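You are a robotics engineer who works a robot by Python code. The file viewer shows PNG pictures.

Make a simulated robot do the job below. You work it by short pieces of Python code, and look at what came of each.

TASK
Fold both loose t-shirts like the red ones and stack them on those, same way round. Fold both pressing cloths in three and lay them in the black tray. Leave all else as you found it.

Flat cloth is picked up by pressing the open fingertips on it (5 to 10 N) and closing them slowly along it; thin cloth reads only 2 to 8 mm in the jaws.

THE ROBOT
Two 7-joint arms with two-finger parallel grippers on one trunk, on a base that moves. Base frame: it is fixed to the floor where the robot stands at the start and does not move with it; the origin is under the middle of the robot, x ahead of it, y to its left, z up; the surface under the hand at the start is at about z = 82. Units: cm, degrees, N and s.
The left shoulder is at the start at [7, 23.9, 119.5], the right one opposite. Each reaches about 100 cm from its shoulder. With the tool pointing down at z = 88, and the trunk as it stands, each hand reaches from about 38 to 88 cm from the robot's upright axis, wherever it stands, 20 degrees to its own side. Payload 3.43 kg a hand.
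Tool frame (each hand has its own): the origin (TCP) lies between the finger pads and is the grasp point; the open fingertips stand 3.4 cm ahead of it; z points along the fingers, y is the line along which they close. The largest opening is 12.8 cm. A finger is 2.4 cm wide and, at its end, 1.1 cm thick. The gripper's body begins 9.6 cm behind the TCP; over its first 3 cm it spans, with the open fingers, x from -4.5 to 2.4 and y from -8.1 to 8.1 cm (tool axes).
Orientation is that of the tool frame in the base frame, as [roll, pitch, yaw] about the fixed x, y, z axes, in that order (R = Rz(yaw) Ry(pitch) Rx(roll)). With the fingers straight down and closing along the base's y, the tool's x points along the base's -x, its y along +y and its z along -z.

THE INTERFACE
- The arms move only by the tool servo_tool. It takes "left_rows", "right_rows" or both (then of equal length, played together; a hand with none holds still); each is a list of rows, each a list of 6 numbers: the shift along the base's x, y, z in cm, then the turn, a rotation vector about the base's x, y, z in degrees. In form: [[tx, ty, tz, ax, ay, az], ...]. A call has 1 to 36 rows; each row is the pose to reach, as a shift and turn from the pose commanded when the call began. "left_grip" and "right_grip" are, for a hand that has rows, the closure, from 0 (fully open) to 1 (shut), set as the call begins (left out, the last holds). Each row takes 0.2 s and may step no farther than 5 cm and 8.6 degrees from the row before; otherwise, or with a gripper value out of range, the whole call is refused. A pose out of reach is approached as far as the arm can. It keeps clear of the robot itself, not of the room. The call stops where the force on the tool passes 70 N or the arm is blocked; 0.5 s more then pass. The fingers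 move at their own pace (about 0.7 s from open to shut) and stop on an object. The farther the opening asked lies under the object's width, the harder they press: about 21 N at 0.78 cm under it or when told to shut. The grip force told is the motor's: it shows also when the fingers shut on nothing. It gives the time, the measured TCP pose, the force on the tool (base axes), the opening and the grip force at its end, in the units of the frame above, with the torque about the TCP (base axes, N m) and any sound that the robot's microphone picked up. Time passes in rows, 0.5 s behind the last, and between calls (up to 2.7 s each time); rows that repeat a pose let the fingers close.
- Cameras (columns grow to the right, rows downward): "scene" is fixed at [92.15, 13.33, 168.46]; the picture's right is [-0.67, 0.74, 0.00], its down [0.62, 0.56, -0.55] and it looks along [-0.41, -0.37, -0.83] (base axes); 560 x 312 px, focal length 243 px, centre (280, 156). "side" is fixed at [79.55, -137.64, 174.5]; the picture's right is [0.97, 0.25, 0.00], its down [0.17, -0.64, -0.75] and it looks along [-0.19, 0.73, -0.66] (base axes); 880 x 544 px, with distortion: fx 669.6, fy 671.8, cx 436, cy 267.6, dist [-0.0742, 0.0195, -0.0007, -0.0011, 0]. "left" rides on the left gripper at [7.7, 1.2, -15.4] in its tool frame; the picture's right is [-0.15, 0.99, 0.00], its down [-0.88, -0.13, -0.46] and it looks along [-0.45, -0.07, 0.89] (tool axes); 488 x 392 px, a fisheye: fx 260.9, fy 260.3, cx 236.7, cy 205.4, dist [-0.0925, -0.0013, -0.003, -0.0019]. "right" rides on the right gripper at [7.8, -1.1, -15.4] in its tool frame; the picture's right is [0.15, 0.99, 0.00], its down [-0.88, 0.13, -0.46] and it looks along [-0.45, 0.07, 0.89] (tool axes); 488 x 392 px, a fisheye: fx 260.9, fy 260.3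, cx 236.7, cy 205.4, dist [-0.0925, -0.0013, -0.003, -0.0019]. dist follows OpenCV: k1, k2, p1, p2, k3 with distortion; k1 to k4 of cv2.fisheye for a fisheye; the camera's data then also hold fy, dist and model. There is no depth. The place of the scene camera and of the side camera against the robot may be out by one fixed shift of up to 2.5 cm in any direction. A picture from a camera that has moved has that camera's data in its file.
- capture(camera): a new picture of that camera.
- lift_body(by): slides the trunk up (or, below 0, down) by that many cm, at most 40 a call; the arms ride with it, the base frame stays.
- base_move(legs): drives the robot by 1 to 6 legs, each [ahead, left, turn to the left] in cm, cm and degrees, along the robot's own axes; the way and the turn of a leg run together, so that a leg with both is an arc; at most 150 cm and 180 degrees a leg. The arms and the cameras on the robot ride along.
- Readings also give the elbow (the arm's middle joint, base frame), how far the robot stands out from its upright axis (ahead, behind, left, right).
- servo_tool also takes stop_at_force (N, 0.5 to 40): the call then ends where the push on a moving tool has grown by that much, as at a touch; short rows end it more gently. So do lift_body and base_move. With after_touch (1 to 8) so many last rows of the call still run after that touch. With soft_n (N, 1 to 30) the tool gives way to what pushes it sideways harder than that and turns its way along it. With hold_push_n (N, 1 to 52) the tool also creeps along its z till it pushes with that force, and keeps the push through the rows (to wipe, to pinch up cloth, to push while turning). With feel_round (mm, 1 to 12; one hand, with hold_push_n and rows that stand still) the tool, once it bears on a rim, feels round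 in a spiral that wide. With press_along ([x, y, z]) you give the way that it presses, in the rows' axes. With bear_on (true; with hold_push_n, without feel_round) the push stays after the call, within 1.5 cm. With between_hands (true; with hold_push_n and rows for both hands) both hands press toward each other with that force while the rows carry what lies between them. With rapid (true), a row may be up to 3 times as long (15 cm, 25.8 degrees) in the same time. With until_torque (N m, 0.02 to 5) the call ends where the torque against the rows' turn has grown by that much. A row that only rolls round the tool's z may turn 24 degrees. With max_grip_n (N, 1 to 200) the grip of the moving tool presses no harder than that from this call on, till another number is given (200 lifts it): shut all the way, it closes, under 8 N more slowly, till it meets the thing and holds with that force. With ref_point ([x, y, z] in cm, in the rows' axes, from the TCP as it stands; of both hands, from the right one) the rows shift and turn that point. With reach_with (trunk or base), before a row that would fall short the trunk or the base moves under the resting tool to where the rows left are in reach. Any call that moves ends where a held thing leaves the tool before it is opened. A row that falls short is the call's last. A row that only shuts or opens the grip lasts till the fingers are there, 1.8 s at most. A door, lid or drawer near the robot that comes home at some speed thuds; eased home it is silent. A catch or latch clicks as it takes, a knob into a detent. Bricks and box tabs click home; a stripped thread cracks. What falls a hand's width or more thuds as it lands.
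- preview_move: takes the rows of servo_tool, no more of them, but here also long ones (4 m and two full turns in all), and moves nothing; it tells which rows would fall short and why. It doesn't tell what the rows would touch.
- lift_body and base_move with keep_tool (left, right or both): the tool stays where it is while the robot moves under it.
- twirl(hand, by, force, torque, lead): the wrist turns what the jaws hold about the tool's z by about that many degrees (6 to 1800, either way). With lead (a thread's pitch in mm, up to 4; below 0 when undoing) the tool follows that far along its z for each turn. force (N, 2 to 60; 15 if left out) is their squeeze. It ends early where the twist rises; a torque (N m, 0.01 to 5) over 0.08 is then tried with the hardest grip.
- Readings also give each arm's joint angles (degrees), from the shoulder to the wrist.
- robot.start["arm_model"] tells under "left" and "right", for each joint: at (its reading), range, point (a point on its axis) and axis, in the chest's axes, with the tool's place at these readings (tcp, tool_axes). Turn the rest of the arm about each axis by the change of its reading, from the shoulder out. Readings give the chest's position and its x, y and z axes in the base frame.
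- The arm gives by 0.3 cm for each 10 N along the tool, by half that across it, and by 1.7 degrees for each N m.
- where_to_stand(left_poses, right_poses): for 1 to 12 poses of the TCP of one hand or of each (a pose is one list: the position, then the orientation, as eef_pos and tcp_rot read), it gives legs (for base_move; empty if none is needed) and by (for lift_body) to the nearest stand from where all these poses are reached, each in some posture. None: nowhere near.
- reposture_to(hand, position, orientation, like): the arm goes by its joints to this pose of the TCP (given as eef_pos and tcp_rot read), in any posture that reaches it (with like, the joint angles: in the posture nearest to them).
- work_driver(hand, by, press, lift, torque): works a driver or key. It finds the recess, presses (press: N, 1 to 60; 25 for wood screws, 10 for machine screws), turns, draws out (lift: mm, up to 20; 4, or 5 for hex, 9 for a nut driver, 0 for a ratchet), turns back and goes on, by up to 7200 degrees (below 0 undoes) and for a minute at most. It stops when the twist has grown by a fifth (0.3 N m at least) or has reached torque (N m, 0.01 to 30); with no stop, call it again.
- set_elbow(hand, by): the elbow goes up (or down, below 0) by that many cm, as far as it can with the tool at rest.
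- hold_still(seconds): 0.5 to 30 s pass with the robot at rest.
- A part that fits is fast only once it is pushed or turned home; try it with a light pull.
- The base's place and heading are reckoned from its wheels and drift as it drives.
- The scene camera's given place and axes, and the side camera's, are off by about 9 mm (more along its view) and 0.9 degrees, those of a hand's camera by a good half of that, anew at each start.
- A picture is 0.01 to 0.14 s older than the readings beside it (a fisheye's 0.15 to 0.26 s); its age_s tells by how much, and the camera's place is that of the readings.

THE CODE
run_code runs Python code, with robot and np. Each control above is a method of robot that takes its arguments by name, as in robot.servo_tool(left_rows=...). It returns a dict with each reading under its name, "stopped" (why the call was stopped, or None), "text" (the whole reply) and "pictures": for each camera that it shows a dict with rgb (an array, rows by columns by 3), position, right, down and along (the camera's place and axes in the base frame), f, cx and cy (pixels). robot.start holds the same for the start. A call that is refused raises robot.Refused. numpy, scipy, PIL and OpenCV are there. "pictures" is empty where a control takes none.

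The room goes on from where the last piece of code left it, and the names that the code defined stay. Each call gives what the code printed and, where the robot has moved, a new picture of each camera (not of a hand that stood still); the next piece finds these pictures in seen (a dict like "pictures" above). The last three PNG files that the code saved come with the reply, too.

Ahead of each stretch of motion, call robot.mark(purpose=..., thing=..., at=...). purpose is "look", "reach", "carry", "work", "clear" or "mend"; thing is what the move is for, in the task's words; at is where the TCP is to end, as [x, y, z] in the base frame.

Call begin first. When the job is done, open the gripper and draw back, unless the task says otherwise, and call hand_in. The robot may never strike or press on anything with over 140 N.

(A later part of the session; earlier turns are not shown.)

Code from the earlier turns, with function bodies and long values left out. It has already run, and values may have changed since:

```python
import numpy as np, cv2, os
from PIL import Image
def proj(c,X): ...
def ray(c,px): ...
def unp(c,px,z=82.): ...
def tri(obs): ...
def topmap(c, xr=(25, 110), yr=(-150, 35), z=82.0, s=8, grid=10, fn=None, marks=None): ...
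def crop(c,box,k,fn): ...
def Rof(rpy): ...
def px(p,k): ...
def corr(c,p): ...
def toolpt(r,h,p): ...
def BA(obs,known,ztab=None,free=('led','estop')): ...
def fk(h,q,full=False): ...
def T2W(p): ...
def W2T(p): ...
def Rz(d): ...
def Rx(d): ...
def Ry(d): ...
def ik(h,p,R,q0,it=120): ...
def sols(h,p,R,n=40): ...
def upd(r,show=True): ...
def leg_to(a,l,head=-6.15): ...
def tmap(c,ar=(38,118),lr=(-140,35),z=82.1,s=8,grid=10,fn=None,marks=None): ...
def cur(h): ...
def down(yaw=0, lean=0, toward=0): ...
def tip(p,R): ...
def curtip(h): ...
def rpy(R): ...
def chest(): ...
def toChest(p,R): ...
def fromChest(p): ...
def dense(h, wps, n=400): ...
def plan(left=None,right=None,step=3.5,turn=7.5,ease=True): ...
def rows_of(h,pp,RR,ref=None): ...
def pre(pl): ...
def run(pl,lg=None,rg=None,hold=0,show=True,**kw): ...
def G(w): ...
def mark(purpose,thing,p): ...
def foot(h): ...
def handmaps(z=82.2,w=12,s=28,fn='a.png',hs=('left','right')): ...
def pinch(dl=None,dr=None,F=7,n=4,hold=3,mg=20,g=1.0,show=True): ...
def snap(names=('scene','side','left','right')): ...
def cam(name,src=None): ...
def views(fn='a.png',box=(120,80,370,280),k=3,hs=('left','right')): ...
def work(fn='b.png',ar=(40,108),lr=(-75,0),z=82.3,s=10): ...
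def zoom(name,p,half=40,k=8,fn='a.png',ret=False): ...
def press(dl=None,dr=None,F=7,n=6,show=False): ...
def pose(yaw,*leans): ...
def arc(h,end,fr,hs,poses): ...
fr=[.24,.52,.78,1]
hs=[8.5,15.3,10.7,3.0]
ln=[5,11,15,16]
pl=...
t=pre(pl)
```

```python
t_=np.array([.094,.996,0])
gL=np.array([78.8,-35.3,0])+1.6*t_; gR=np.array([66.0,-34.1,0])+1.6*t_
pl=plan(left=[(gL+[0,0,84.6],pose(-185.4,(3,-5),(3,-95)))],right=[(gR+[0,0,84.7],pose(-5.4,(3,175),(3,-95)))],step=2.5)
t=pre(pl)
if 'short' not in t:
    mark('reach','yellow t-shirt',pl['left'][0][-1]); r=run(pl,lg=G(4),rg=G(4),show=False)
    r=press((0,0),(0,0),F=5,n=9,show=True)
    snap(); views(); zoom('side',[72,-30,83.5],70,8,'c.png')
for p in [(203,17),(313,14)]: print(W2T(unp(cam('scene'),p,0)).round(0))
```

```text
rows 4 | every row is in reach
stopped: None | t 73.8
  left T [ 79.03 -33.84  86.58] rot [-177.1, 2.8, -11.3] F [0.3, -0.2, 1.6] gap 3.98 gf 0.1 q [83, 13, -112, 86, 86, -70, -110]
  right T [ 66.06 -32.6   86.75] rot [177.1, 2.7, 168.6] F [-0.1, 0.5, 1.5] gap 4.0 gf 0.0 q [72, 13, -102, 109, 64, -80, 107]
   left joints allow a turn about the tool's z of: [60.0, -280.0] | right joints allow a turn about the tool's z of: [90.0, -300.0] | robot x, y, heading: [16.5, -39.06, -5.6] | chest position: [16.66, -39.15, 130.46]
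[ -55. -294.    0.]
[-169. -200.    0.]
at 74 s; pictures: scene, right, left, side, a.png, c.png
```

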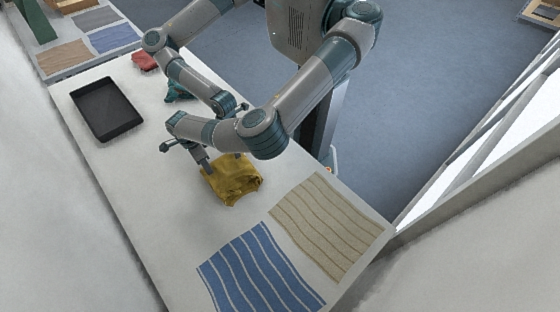

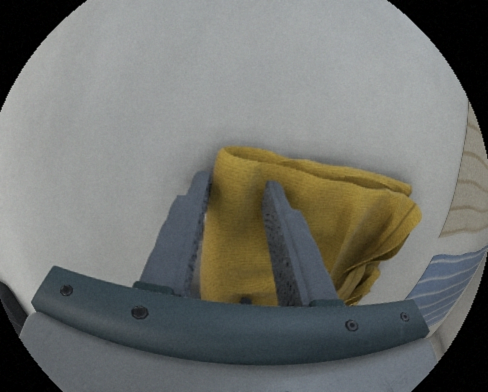

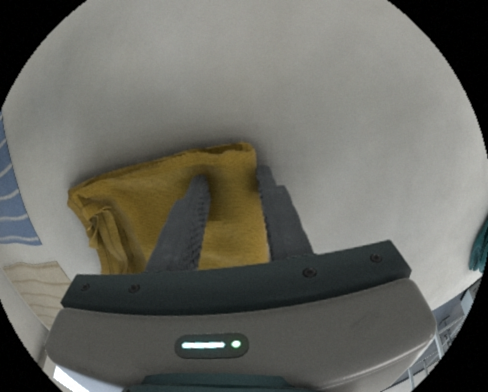

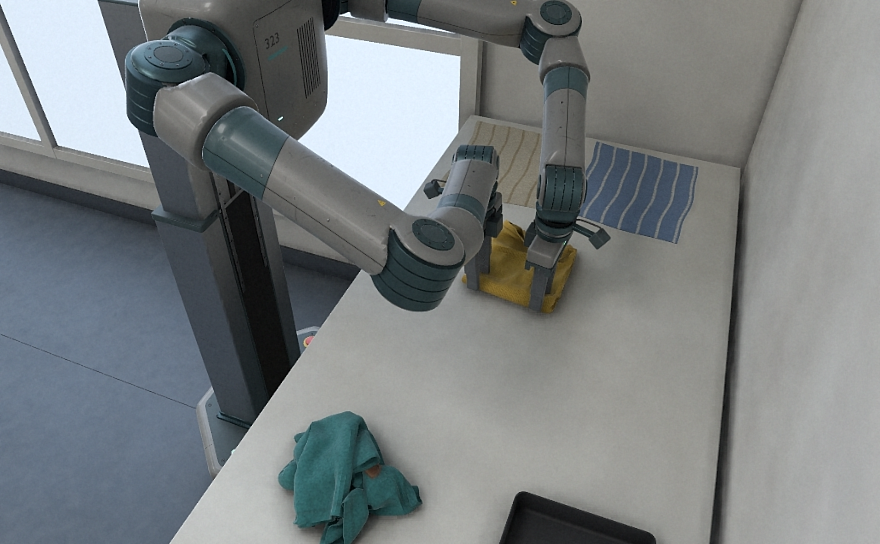

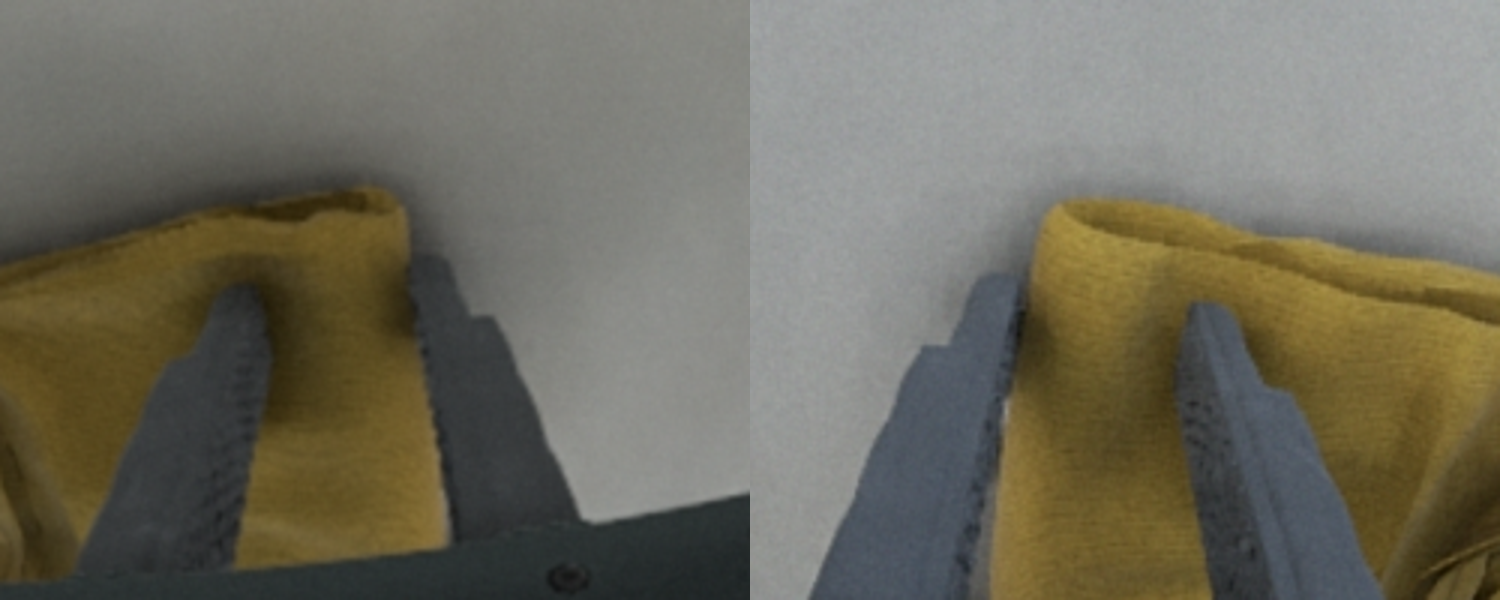

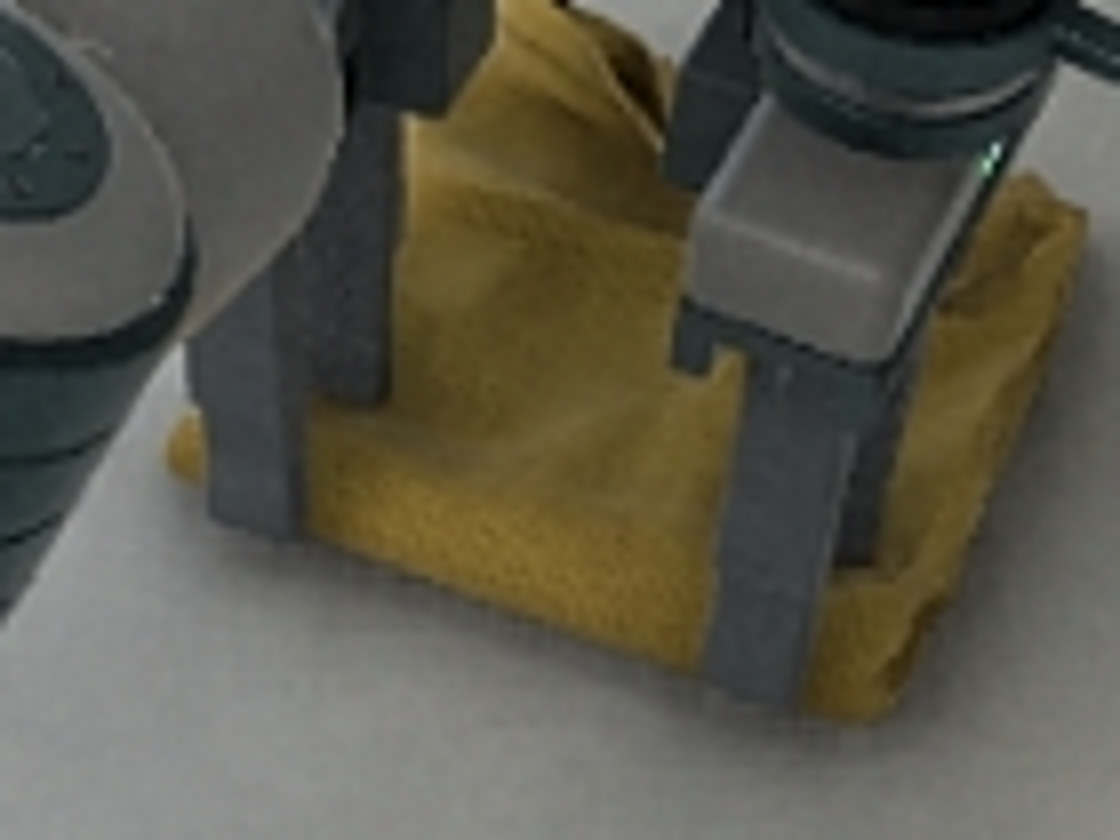

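```python
r=press((0,0),(0,0),F=6,n=3)
mark('reach','yellow t-shirt',[79,-33,86.3])
r=pinch(.8*t_,.8*t_,F=6,n=3,hold=2,mg=200)
snap(); views(); zoom('side',[72,-30,83.5],70,8,'c.png')
```

```text
stopped: None | t 76.3
  left T [ 79.06 -33.17  86.26] rot [-177.1, 2.9, -11.4] F [-0.7, -1.7, 6.9] gap 0.94 gf 20.7 q [83, 14, -112, 86, 85, -70, -111]
  right T [ 66.2  -31.73  86.58] rot [176.9, 3.1, 168.6] F [1.4, 0.4, 7.4] gap 0.76 gf 20.0 q [72, 12, -102, 108, 64, -80, 107]
   left joints allow a turn about the tool's z of: [60.0, -310.0] | right joints allow a turn about the tool's z of: [90.0, -290.0] | robot x, y, heading: [16.5, -39.06, -5.6] | chest position: [16.54, -39.17, 130.47]
at 76 s; pictures: scene, right, left, side, a.png, c.png
```

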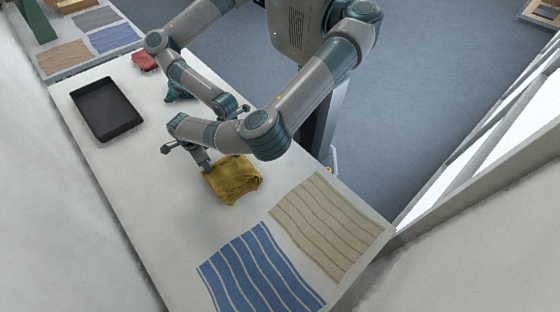

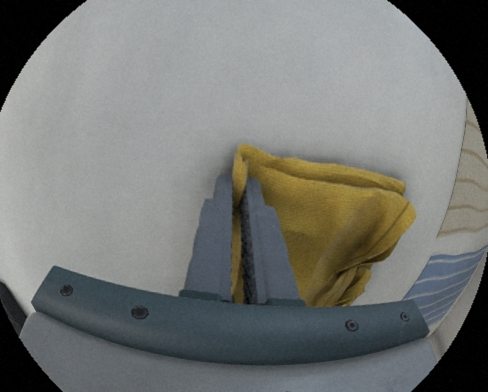

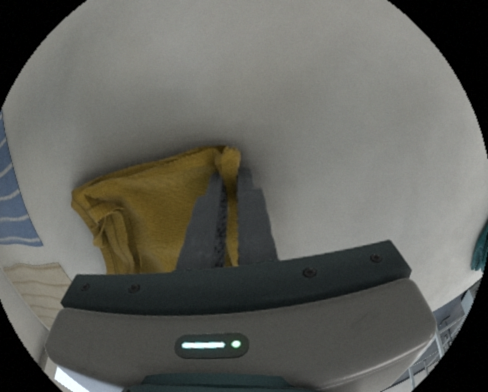

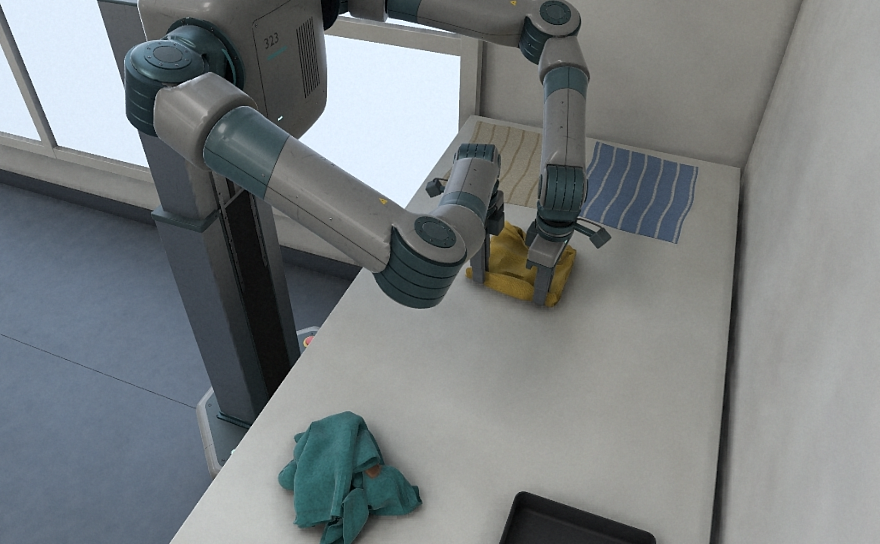

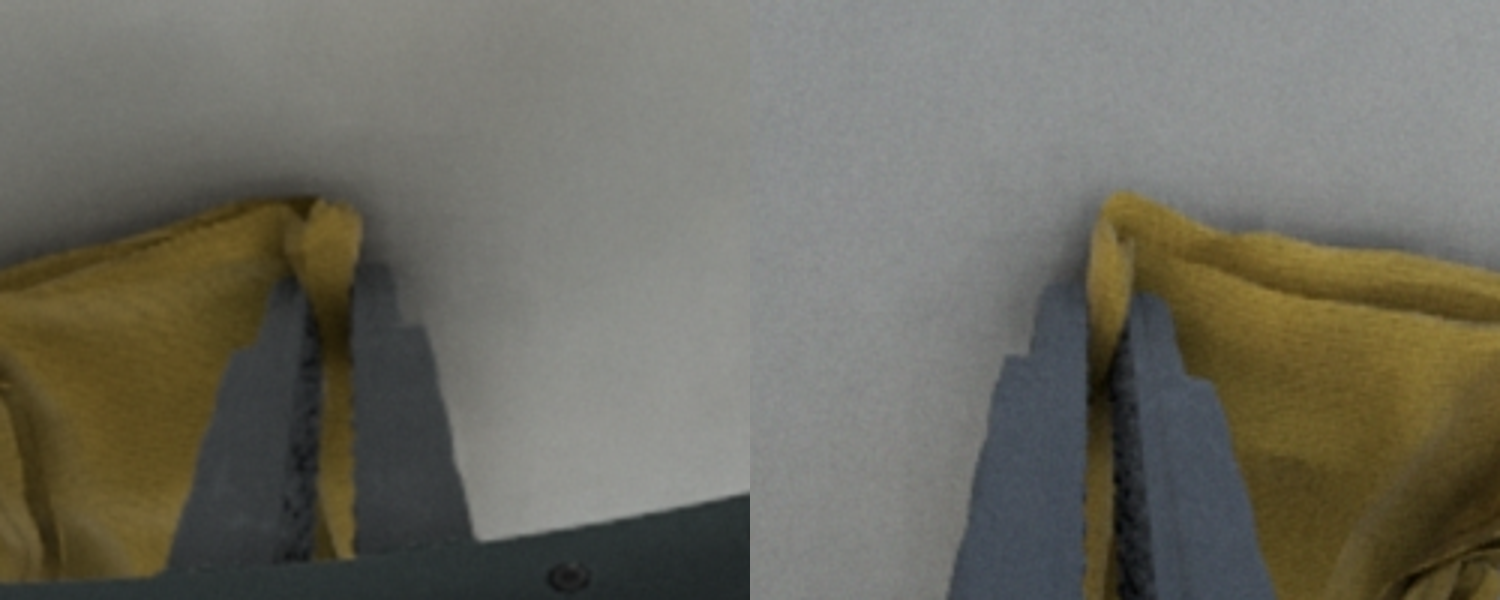

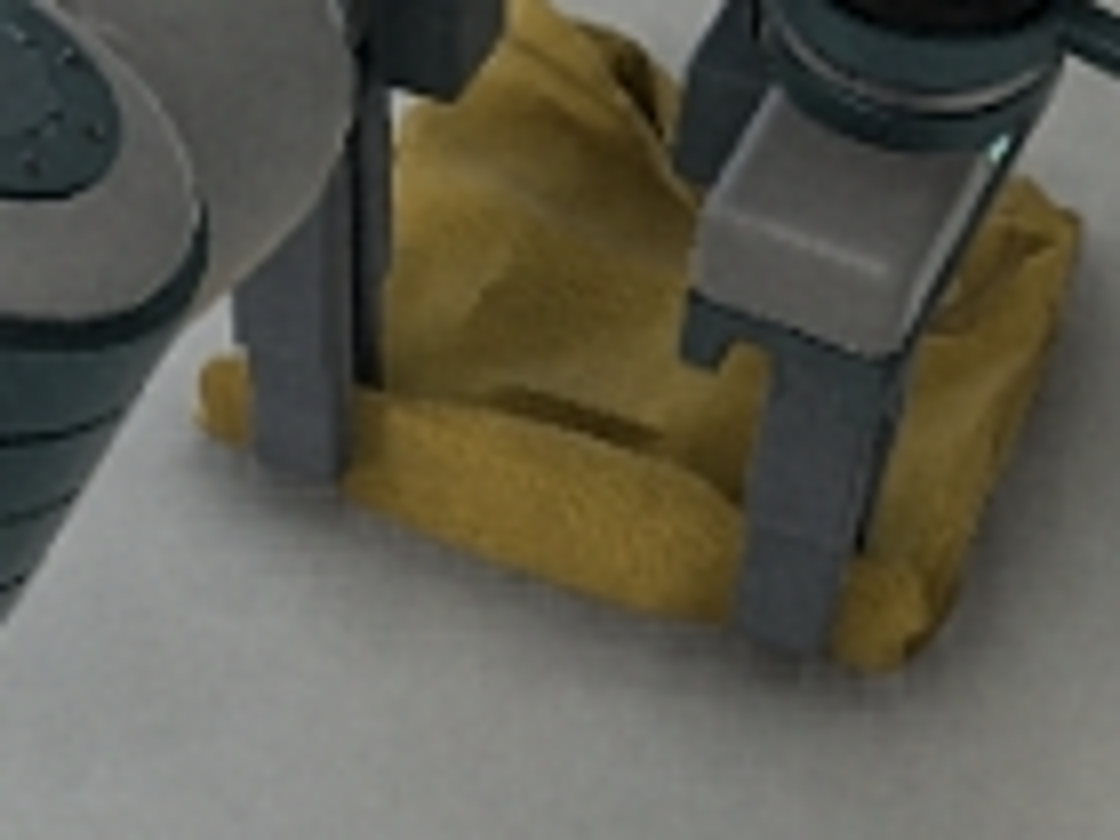

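```python
def pair(c,ang,sep,lean=0,tilt=3):
    # two hands side by side; ang = direction from the right to the left hand; lean = bodies toward ang+90
    u=Rz(ang)@np.array([1.,0,0]); c=np.array(c,float)
    L=(c+u*sep/2,pose(ang-180,(tilt,ang),(lean,ang+90))); R=(c-u*sep/2,pose(ang,(tilt,ang+180),(lean,ang+90)))
    return L,R
def pplan(ws,**kw): return plan(left=[w[0] for w in ws],right=[w[1] for w in ws],**kw)
SEP=float(np.linalg.norm(curtip('left')[0]-curtip('right')[0])); print(SEP)
ws=[pair([73,-28,91],-6,SEP),pair([74,-26,103],-2,SEP),pair([78,-32,113],25,SEP),pair([85,-43,116],60,SEP),pair([91,-52,116],90,SEP)]
pl=pplan(ws,step=3.2,turn=7)
t=pre(pl)
# check the lay-down poses from the planned stand
for h,i,q in(('left',0,[95,0,-110,70,95,-80,-50]),('right',1,[95,25,-100,80,95,-80,-30])):
    for c,ln in(([72,-117.6,106],0),([62,-117.6,95],25),([53,-117.6,86.2],55),([48,-117.6,90],55)):
        p,R=pair(c,90,SEP,ln)[i]; q,e,er=ik(h,tip(p,R)-[-1,-102,130.4],R,q); print(h,q.round(0),round(e,1),round(er,1),fk(h,q,True)[2][3].round(0))
if 'short' not in t:
    mark('carry','yellow t-shirt',pl['left'][0][-1]); r=run(pl)
    snap(); zoom('side',[91,-52,106],110,5,'a.png'); zoom('scene',[91,-52,106],60,9,'b.png')
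```

```text
12.587844099080188
rows 23 | every row is in reach
left [  96.   -7. -102.   43.  105.  -84.  -41.] 0.0 0.0 [49. 15.  4.]
left [  98.    1. -118.   96.   67.  -63.   15.] 0.0 0.0 [49. 22.  5.]
left [  83.  -12. -135.  110.   25.  -94.   54.] 0.0 0.0 [48. 13. -7.]
left [  84.  -14. -132.  119.   29. -103.   57.] 0.0 0.0 [47. 12. -6.]
right [ 96.  30. -98.  71.  99. -85. -50.] 0.0 0.0 [ 45. -42.   4.]
right [  88.   47. -106.  117.   56.  -66.  -11.] 0.0 0.0 [ 38. -53.  -2.]
right [  60.   50. -114.  131.  -14.  -80.   17.] 0.0 0.0 [ 32. -55. -16.]
right [  61.   51. -118.  142.  -16.  -89.   17.] 0.2 0.2 [ 32. -55. -15.]
stopped: None | t 82.4
  left T [ 91.12 -45.24 119.13] rot [-179.9, 3.1, 84.2] F [0.0, -1.4, -0.2] gap 0.82 gf 18.5 q [108, -4, -105, 52, 116, -86, -37]
  right T [ 90.98 -58.44 119.14] rot [-179.8, 3.0, -96.5] F [0.0, 1.7, 0.0] gap 0.7 gf 18.7 q [94, 32, -77, 77, 92, -103, -43]
   left joints allow a turn about the tool's z of: [130.0, -220.0] | right joints allow a turn about the tool's z of: [210.0, -120.0] | robot x, y, heading: [16.5, -39.06, -5.6] | chest position: [16.75, -39.31, 130.36]
at 82 s; pictures: scene, right, left, side, a.png, b.png
```

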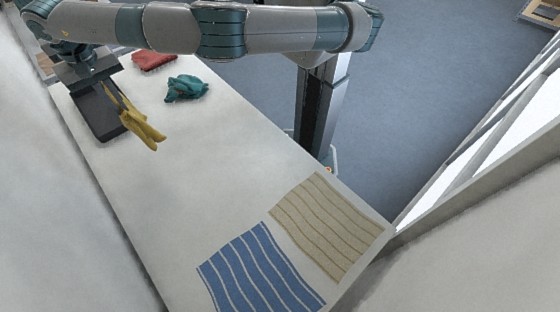

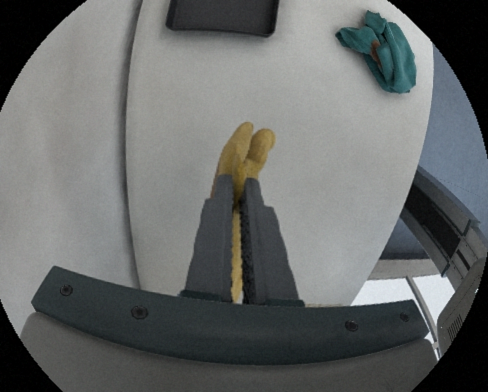

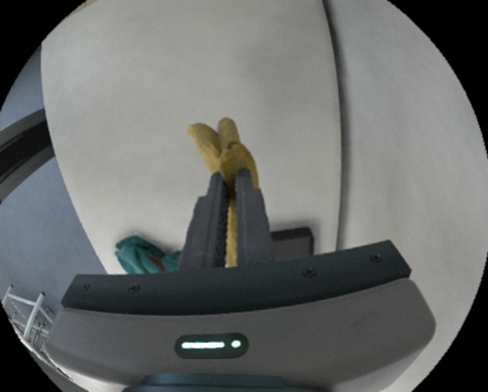

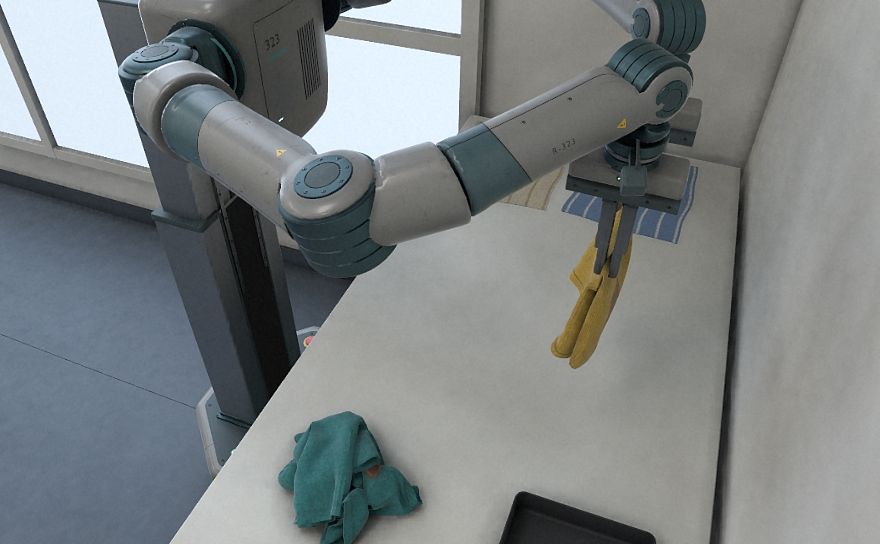

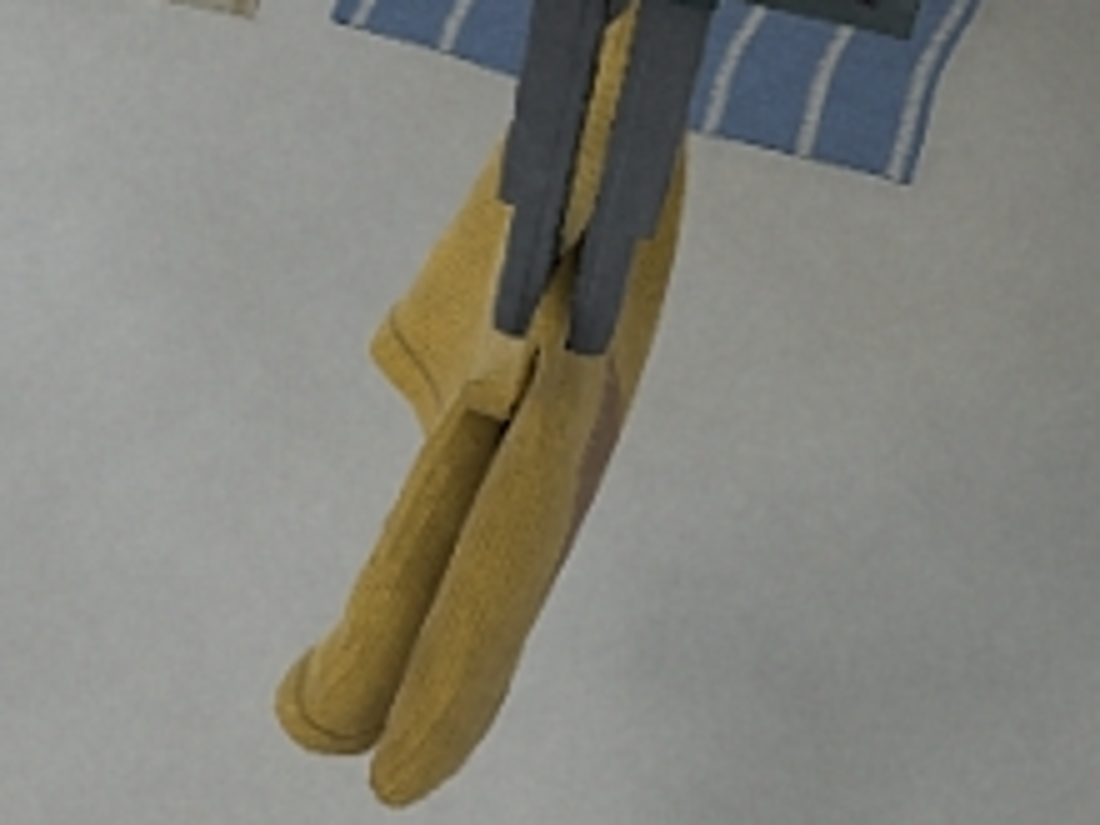

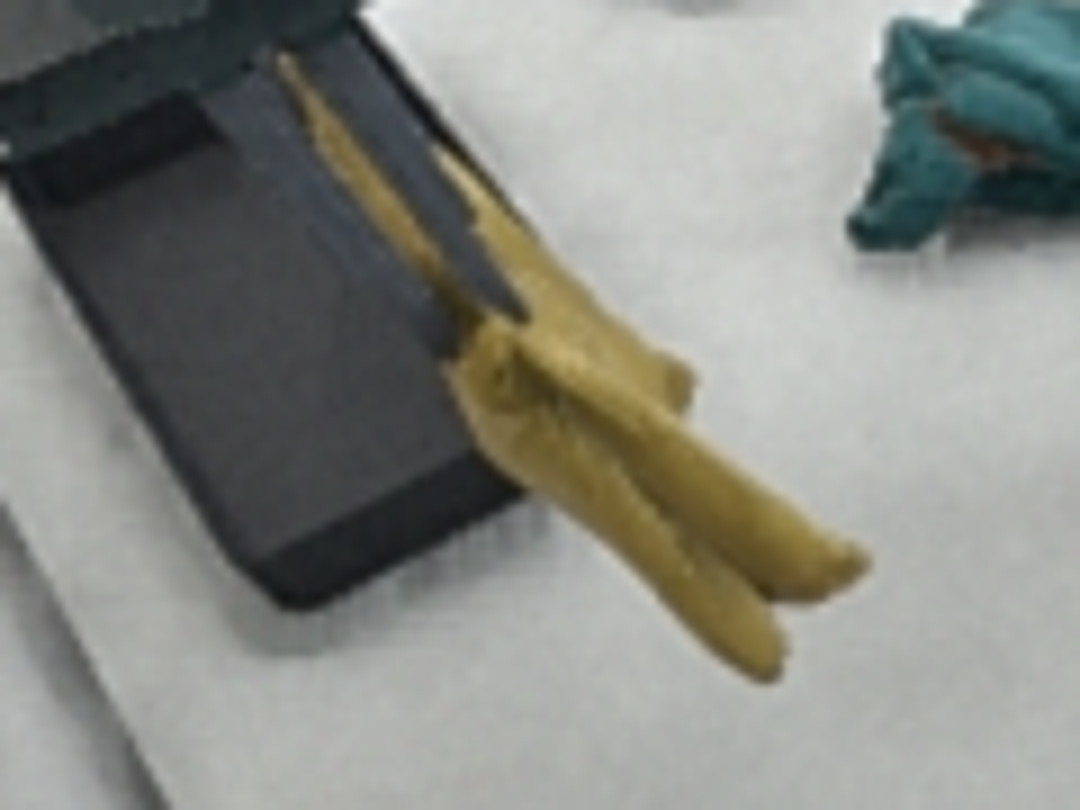

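```python
def zpx(name,p,half,k,q):
    u,v=proj(cam(name),T2W(p)); return np.array([int(u-half),int(v-half*.75)])+(np.array(q)+.5)/k-.5
def T3(*o):
    X,e=tri([(cam(n),np.array(p,float)) for n,p in o]); return W2T(X).round(1),np.round(e,2)
c_=[91,-52,106]
print('collar R',T3(('side',zpx('side',c_,110,5,(395,803))),('right',(247,123))))
print('hem R',T3(('side',zpx('side',c_,110,5,(300,745))),('right',(270,130))))
print('collar L',T3(('scene',zpx('scene',c_,60,9,(772,680))),('left',(228,119))))
print('hem L',T3(('scene',zpx('scene',c_,60,9,(868,565))),('left',(189,126))),T3(('side',zpx('side',c_,110,5,(372,350))),('left',(189,126))))
mark('carry','yellow t-shirt',[70,-111,119.2])
r=upd(robot.base_move(legs=[leg_to(-1,-102.3,-5.6)]))
snap()
mk=[[50.6,-108.6,0],[50.6,-126.6,0],[73.3,-111.6,0],[73.3,-121.7,0]]
Image.fromarray(np.hstack([tmap(cam(n),ar=(40,100),lr=(-137,-70),z=84.3,s=11,grid=5,marks=mk) for n in('left','right')])).save('a.png')
```

```text
collar R (array([ 89.6, -59.8,  96.5]), array([0.22, 0.22]))
hem R (array([ 86.4, -59.4,  97.5]), array([0.13, 0.13]))
collar L (array([ 90.4, -43.7,  96.7]), array([0.02, 0.02]))
hem L (array([ 85.1, -43.1, 100. ]), array([0.04, 0.04])) (array([ 84.7, -43.3,  99. ]), array([0.2, 0.2]))
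stopped: None | t 86.4
  left T [  69.01 -110.6   119.12] rot [-179.9, 3.1, 83.6] F [0.1, -1.0, -0.8] gap 0.82 gf 18.4 q [108, -4, -105, 53, 116, -86, -37]
  right T [  68.79 -123.78  119.11] rot [-179.8, 2.9, -96.9] F [0.3, 1.1, 0.0] gap 0.7 gf 18.2 q [94, 32, -77, 78, 92, -103, -43]
   robot x, y, heading: [-13.06, -100.99, -5.9] | chest position: [-12.1, -101.43, 130.36]
at 86 s; pictures: scene, right, left, side, a.png
```

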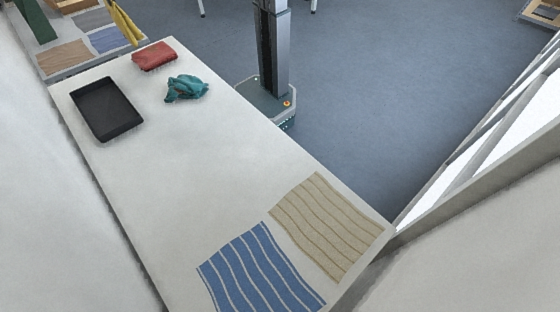

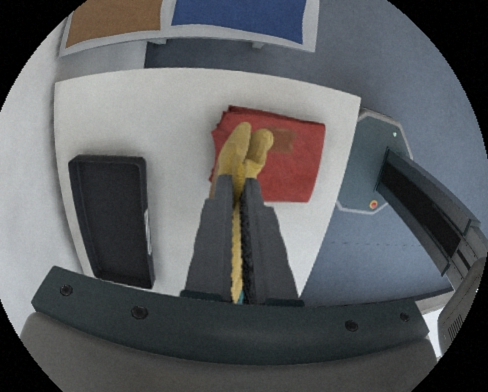

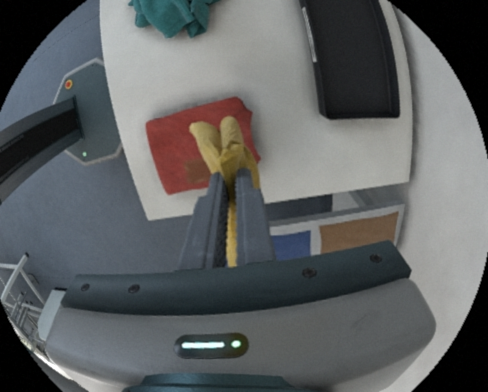

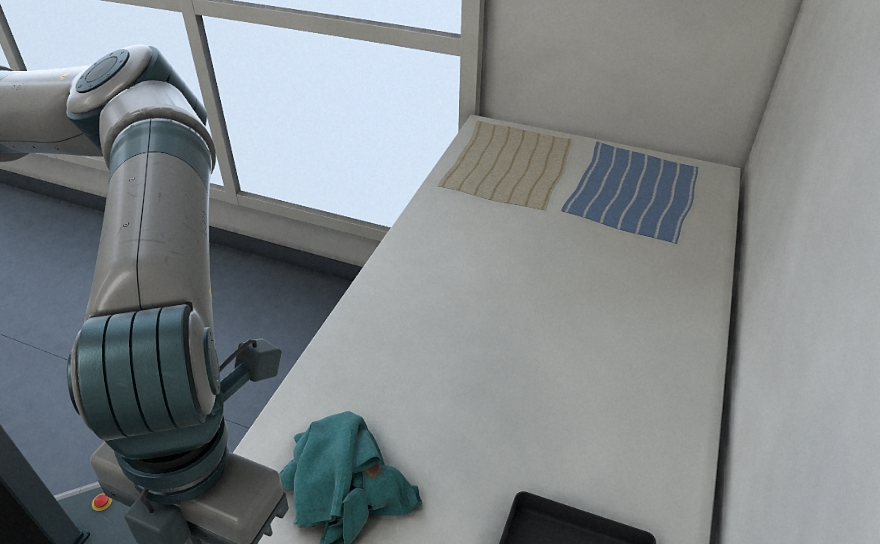

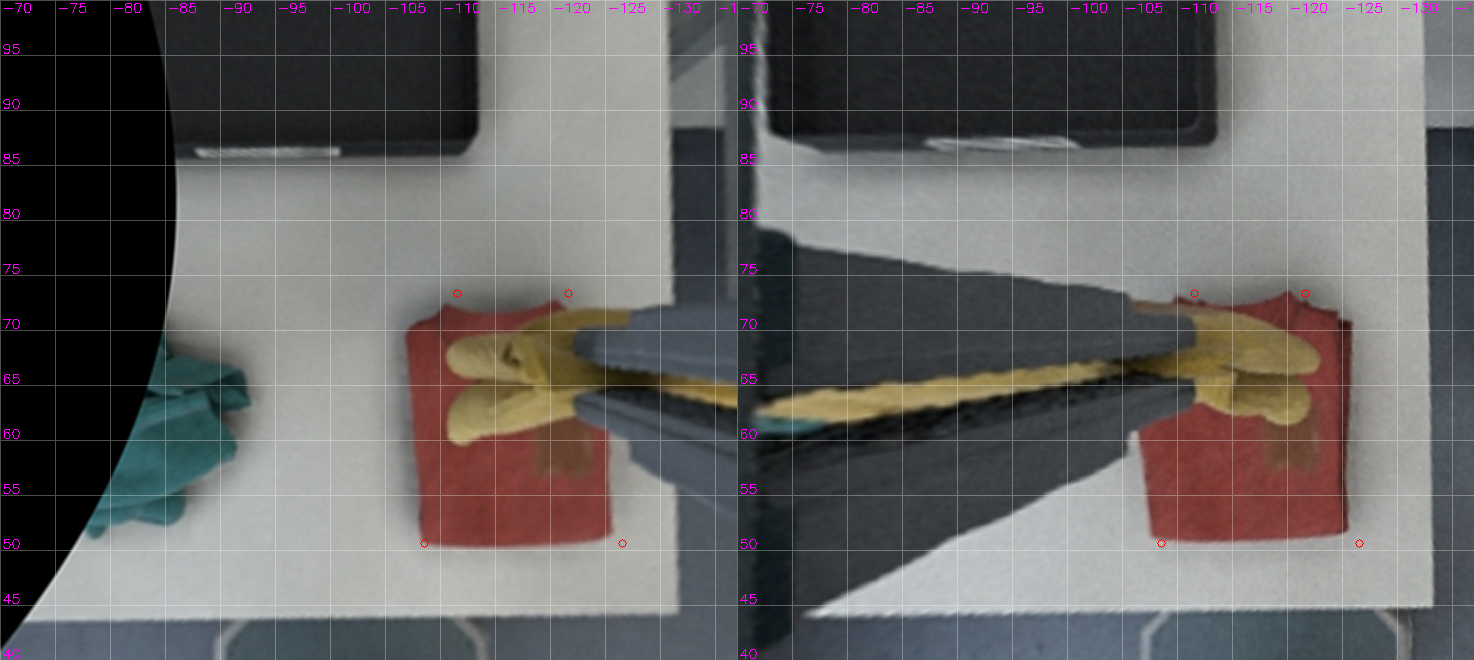

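```python
SEP=12.8
ws=[pair([72.5,-116.4,110],90,SEP,10),pair([73.3,-116.1,103.3],91,SEP,24)]
pl=pplan(ws,step=2.5,turn=6)
t=pre(pl)
if 'short' not in t:
    mark('carry','yellow t-shirt',pl['left'][0][-1]); r=run(pl)
    snap(); views(box=(110,30,370,260)); zoom('scene',[66,-116,92],45,12,'b.png')
```

```text
rows 7 | every row is in reach
stopped: None | t 90.1
  left T [  71.66 -109.67  106.47] rot [155.8, 2.6, 83.5] F [-1.9, -0.2, -0.6] gap 0.82 gf 18.3 q [105, 1, -118, 78, 87, -58, -10]
  right T [  71.94 -122.8   106.41] rot [-156.2, 2.8, -94.0] F [0.3, 1.2, -0.6] gap 0.69 gf 17.9 q [81, 38, -80, 95, 66, -79, -35]
   left joints allow a turn about the tool's z of: [160.0, -180.0] | right joints allow a turn about the tool's z of: [240.0, -140.0] | robot x, y, heading: [-13.07, -100.99, -5.9] | chest position: [-12.22, -101.55, 130.41]
at 90 s; pictures: scene, right, left, side, a.png, b.png
```

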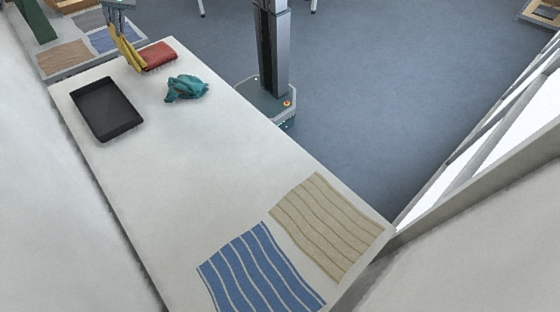

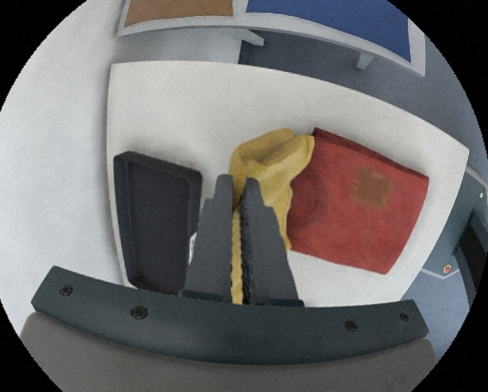

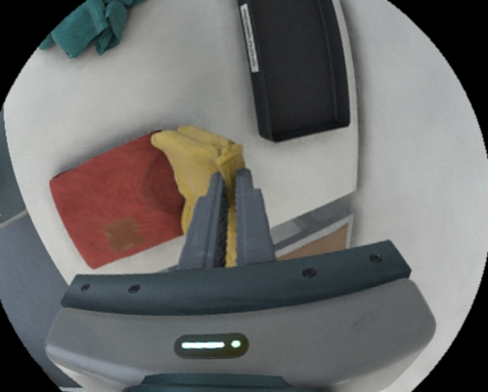

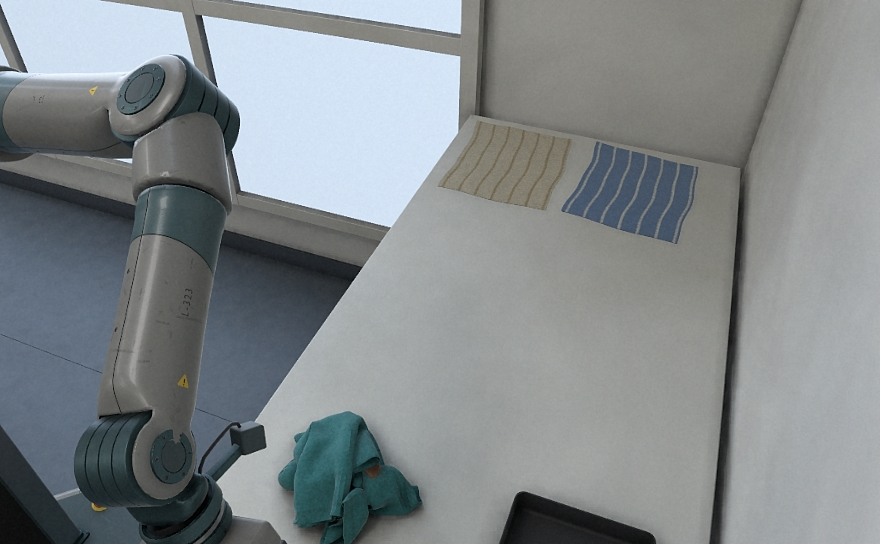

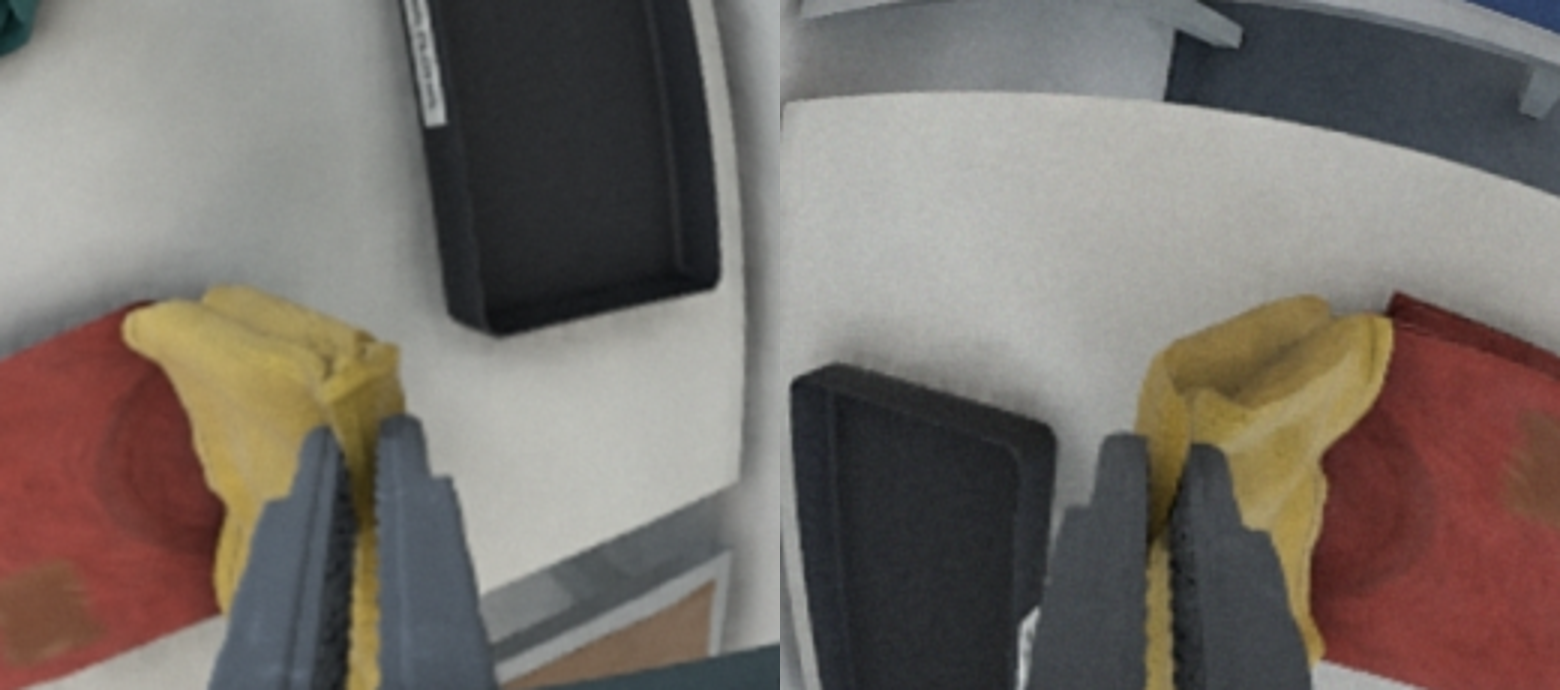

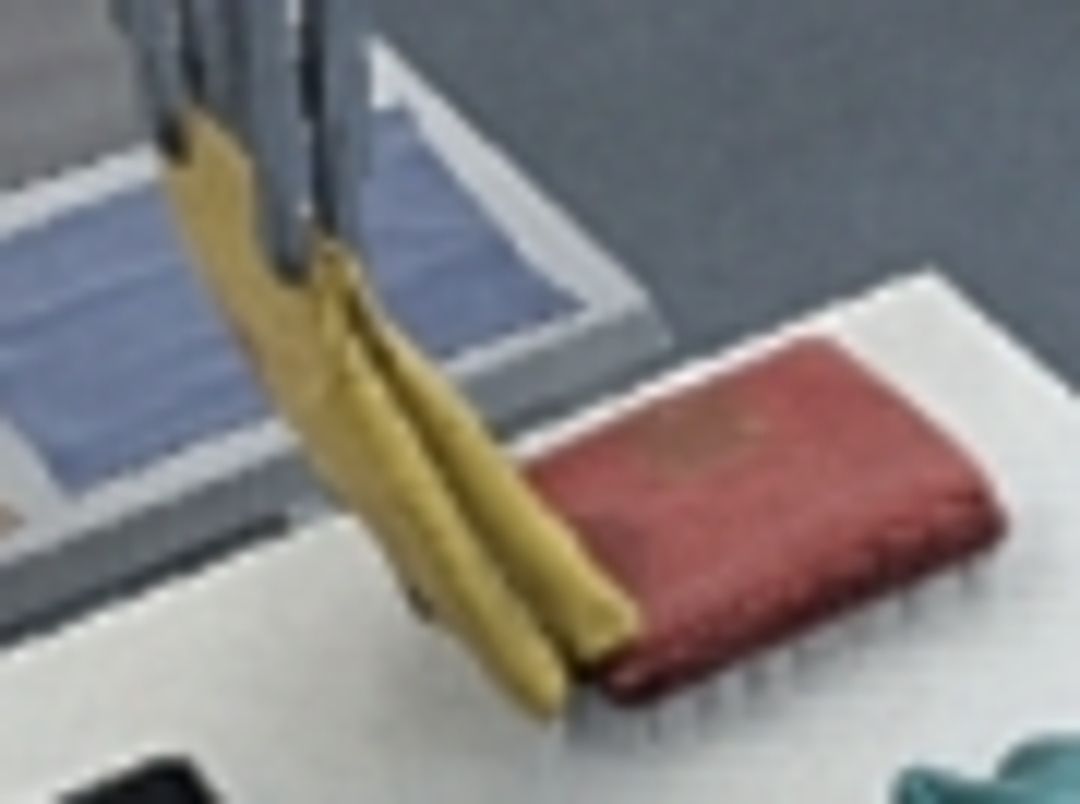

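```python
ws=[pair([68,-116.2,100.3],91.5,SEP,32),pair([62,-116.3,95.2],92,SEP,42),pair([56.5,-116.5,89.9],92,SEP,50),pair([52.8,-116.6,87.0],92,SEP,55)]
pl=pplan(ws,step=2.0,turn=6)
t=pre(pl)
if 'short' not in t:
    mark('carry','yellow t-shirt',pl['left'][0][-1]); r=run(pl)
    snap(); views(box=(60,60,400,280),k=2); zoom('scene',[62,-116,86],35,14,'b.png')
    Image.fromarray(np.hstack([tmap(cam(n),ar=(42,85),lr=(-137,-95),z=86,s=16,grid=5) for n in('left','right')])).save('c.png')
```

```text
rows 16 | every row is in reach
stopped: None | t 96.3
  left T [  49.73 -110.14   89.01] rot [124.6, 1.7, 83.4] F [-2.1, 0.9, 3.2] gap 0.82 gf 18.4 q [81, -8, -131, 112, 23, -99, 50]
  right T [  50.22 -123.25   89.19] rot [-124.1, 1.8, -91.6] F [2.5, 1.7, 2.5] gap 0.69 gf 18.7 q [45, 52, -94, 133, -14, -77, 3]
   left joints allow a turn about the tool's z of: [240.0, -210.0] | right joints allow a turn about the tool's z of: [270.0, -210.0] | robot x, y, heading: [-13.07, -100.99, -5.9] | chest position: [-12.46, -101.54, 130.27]
at 96 s; pictures: scene, right, left, side, a.png, b.png, c.png
```

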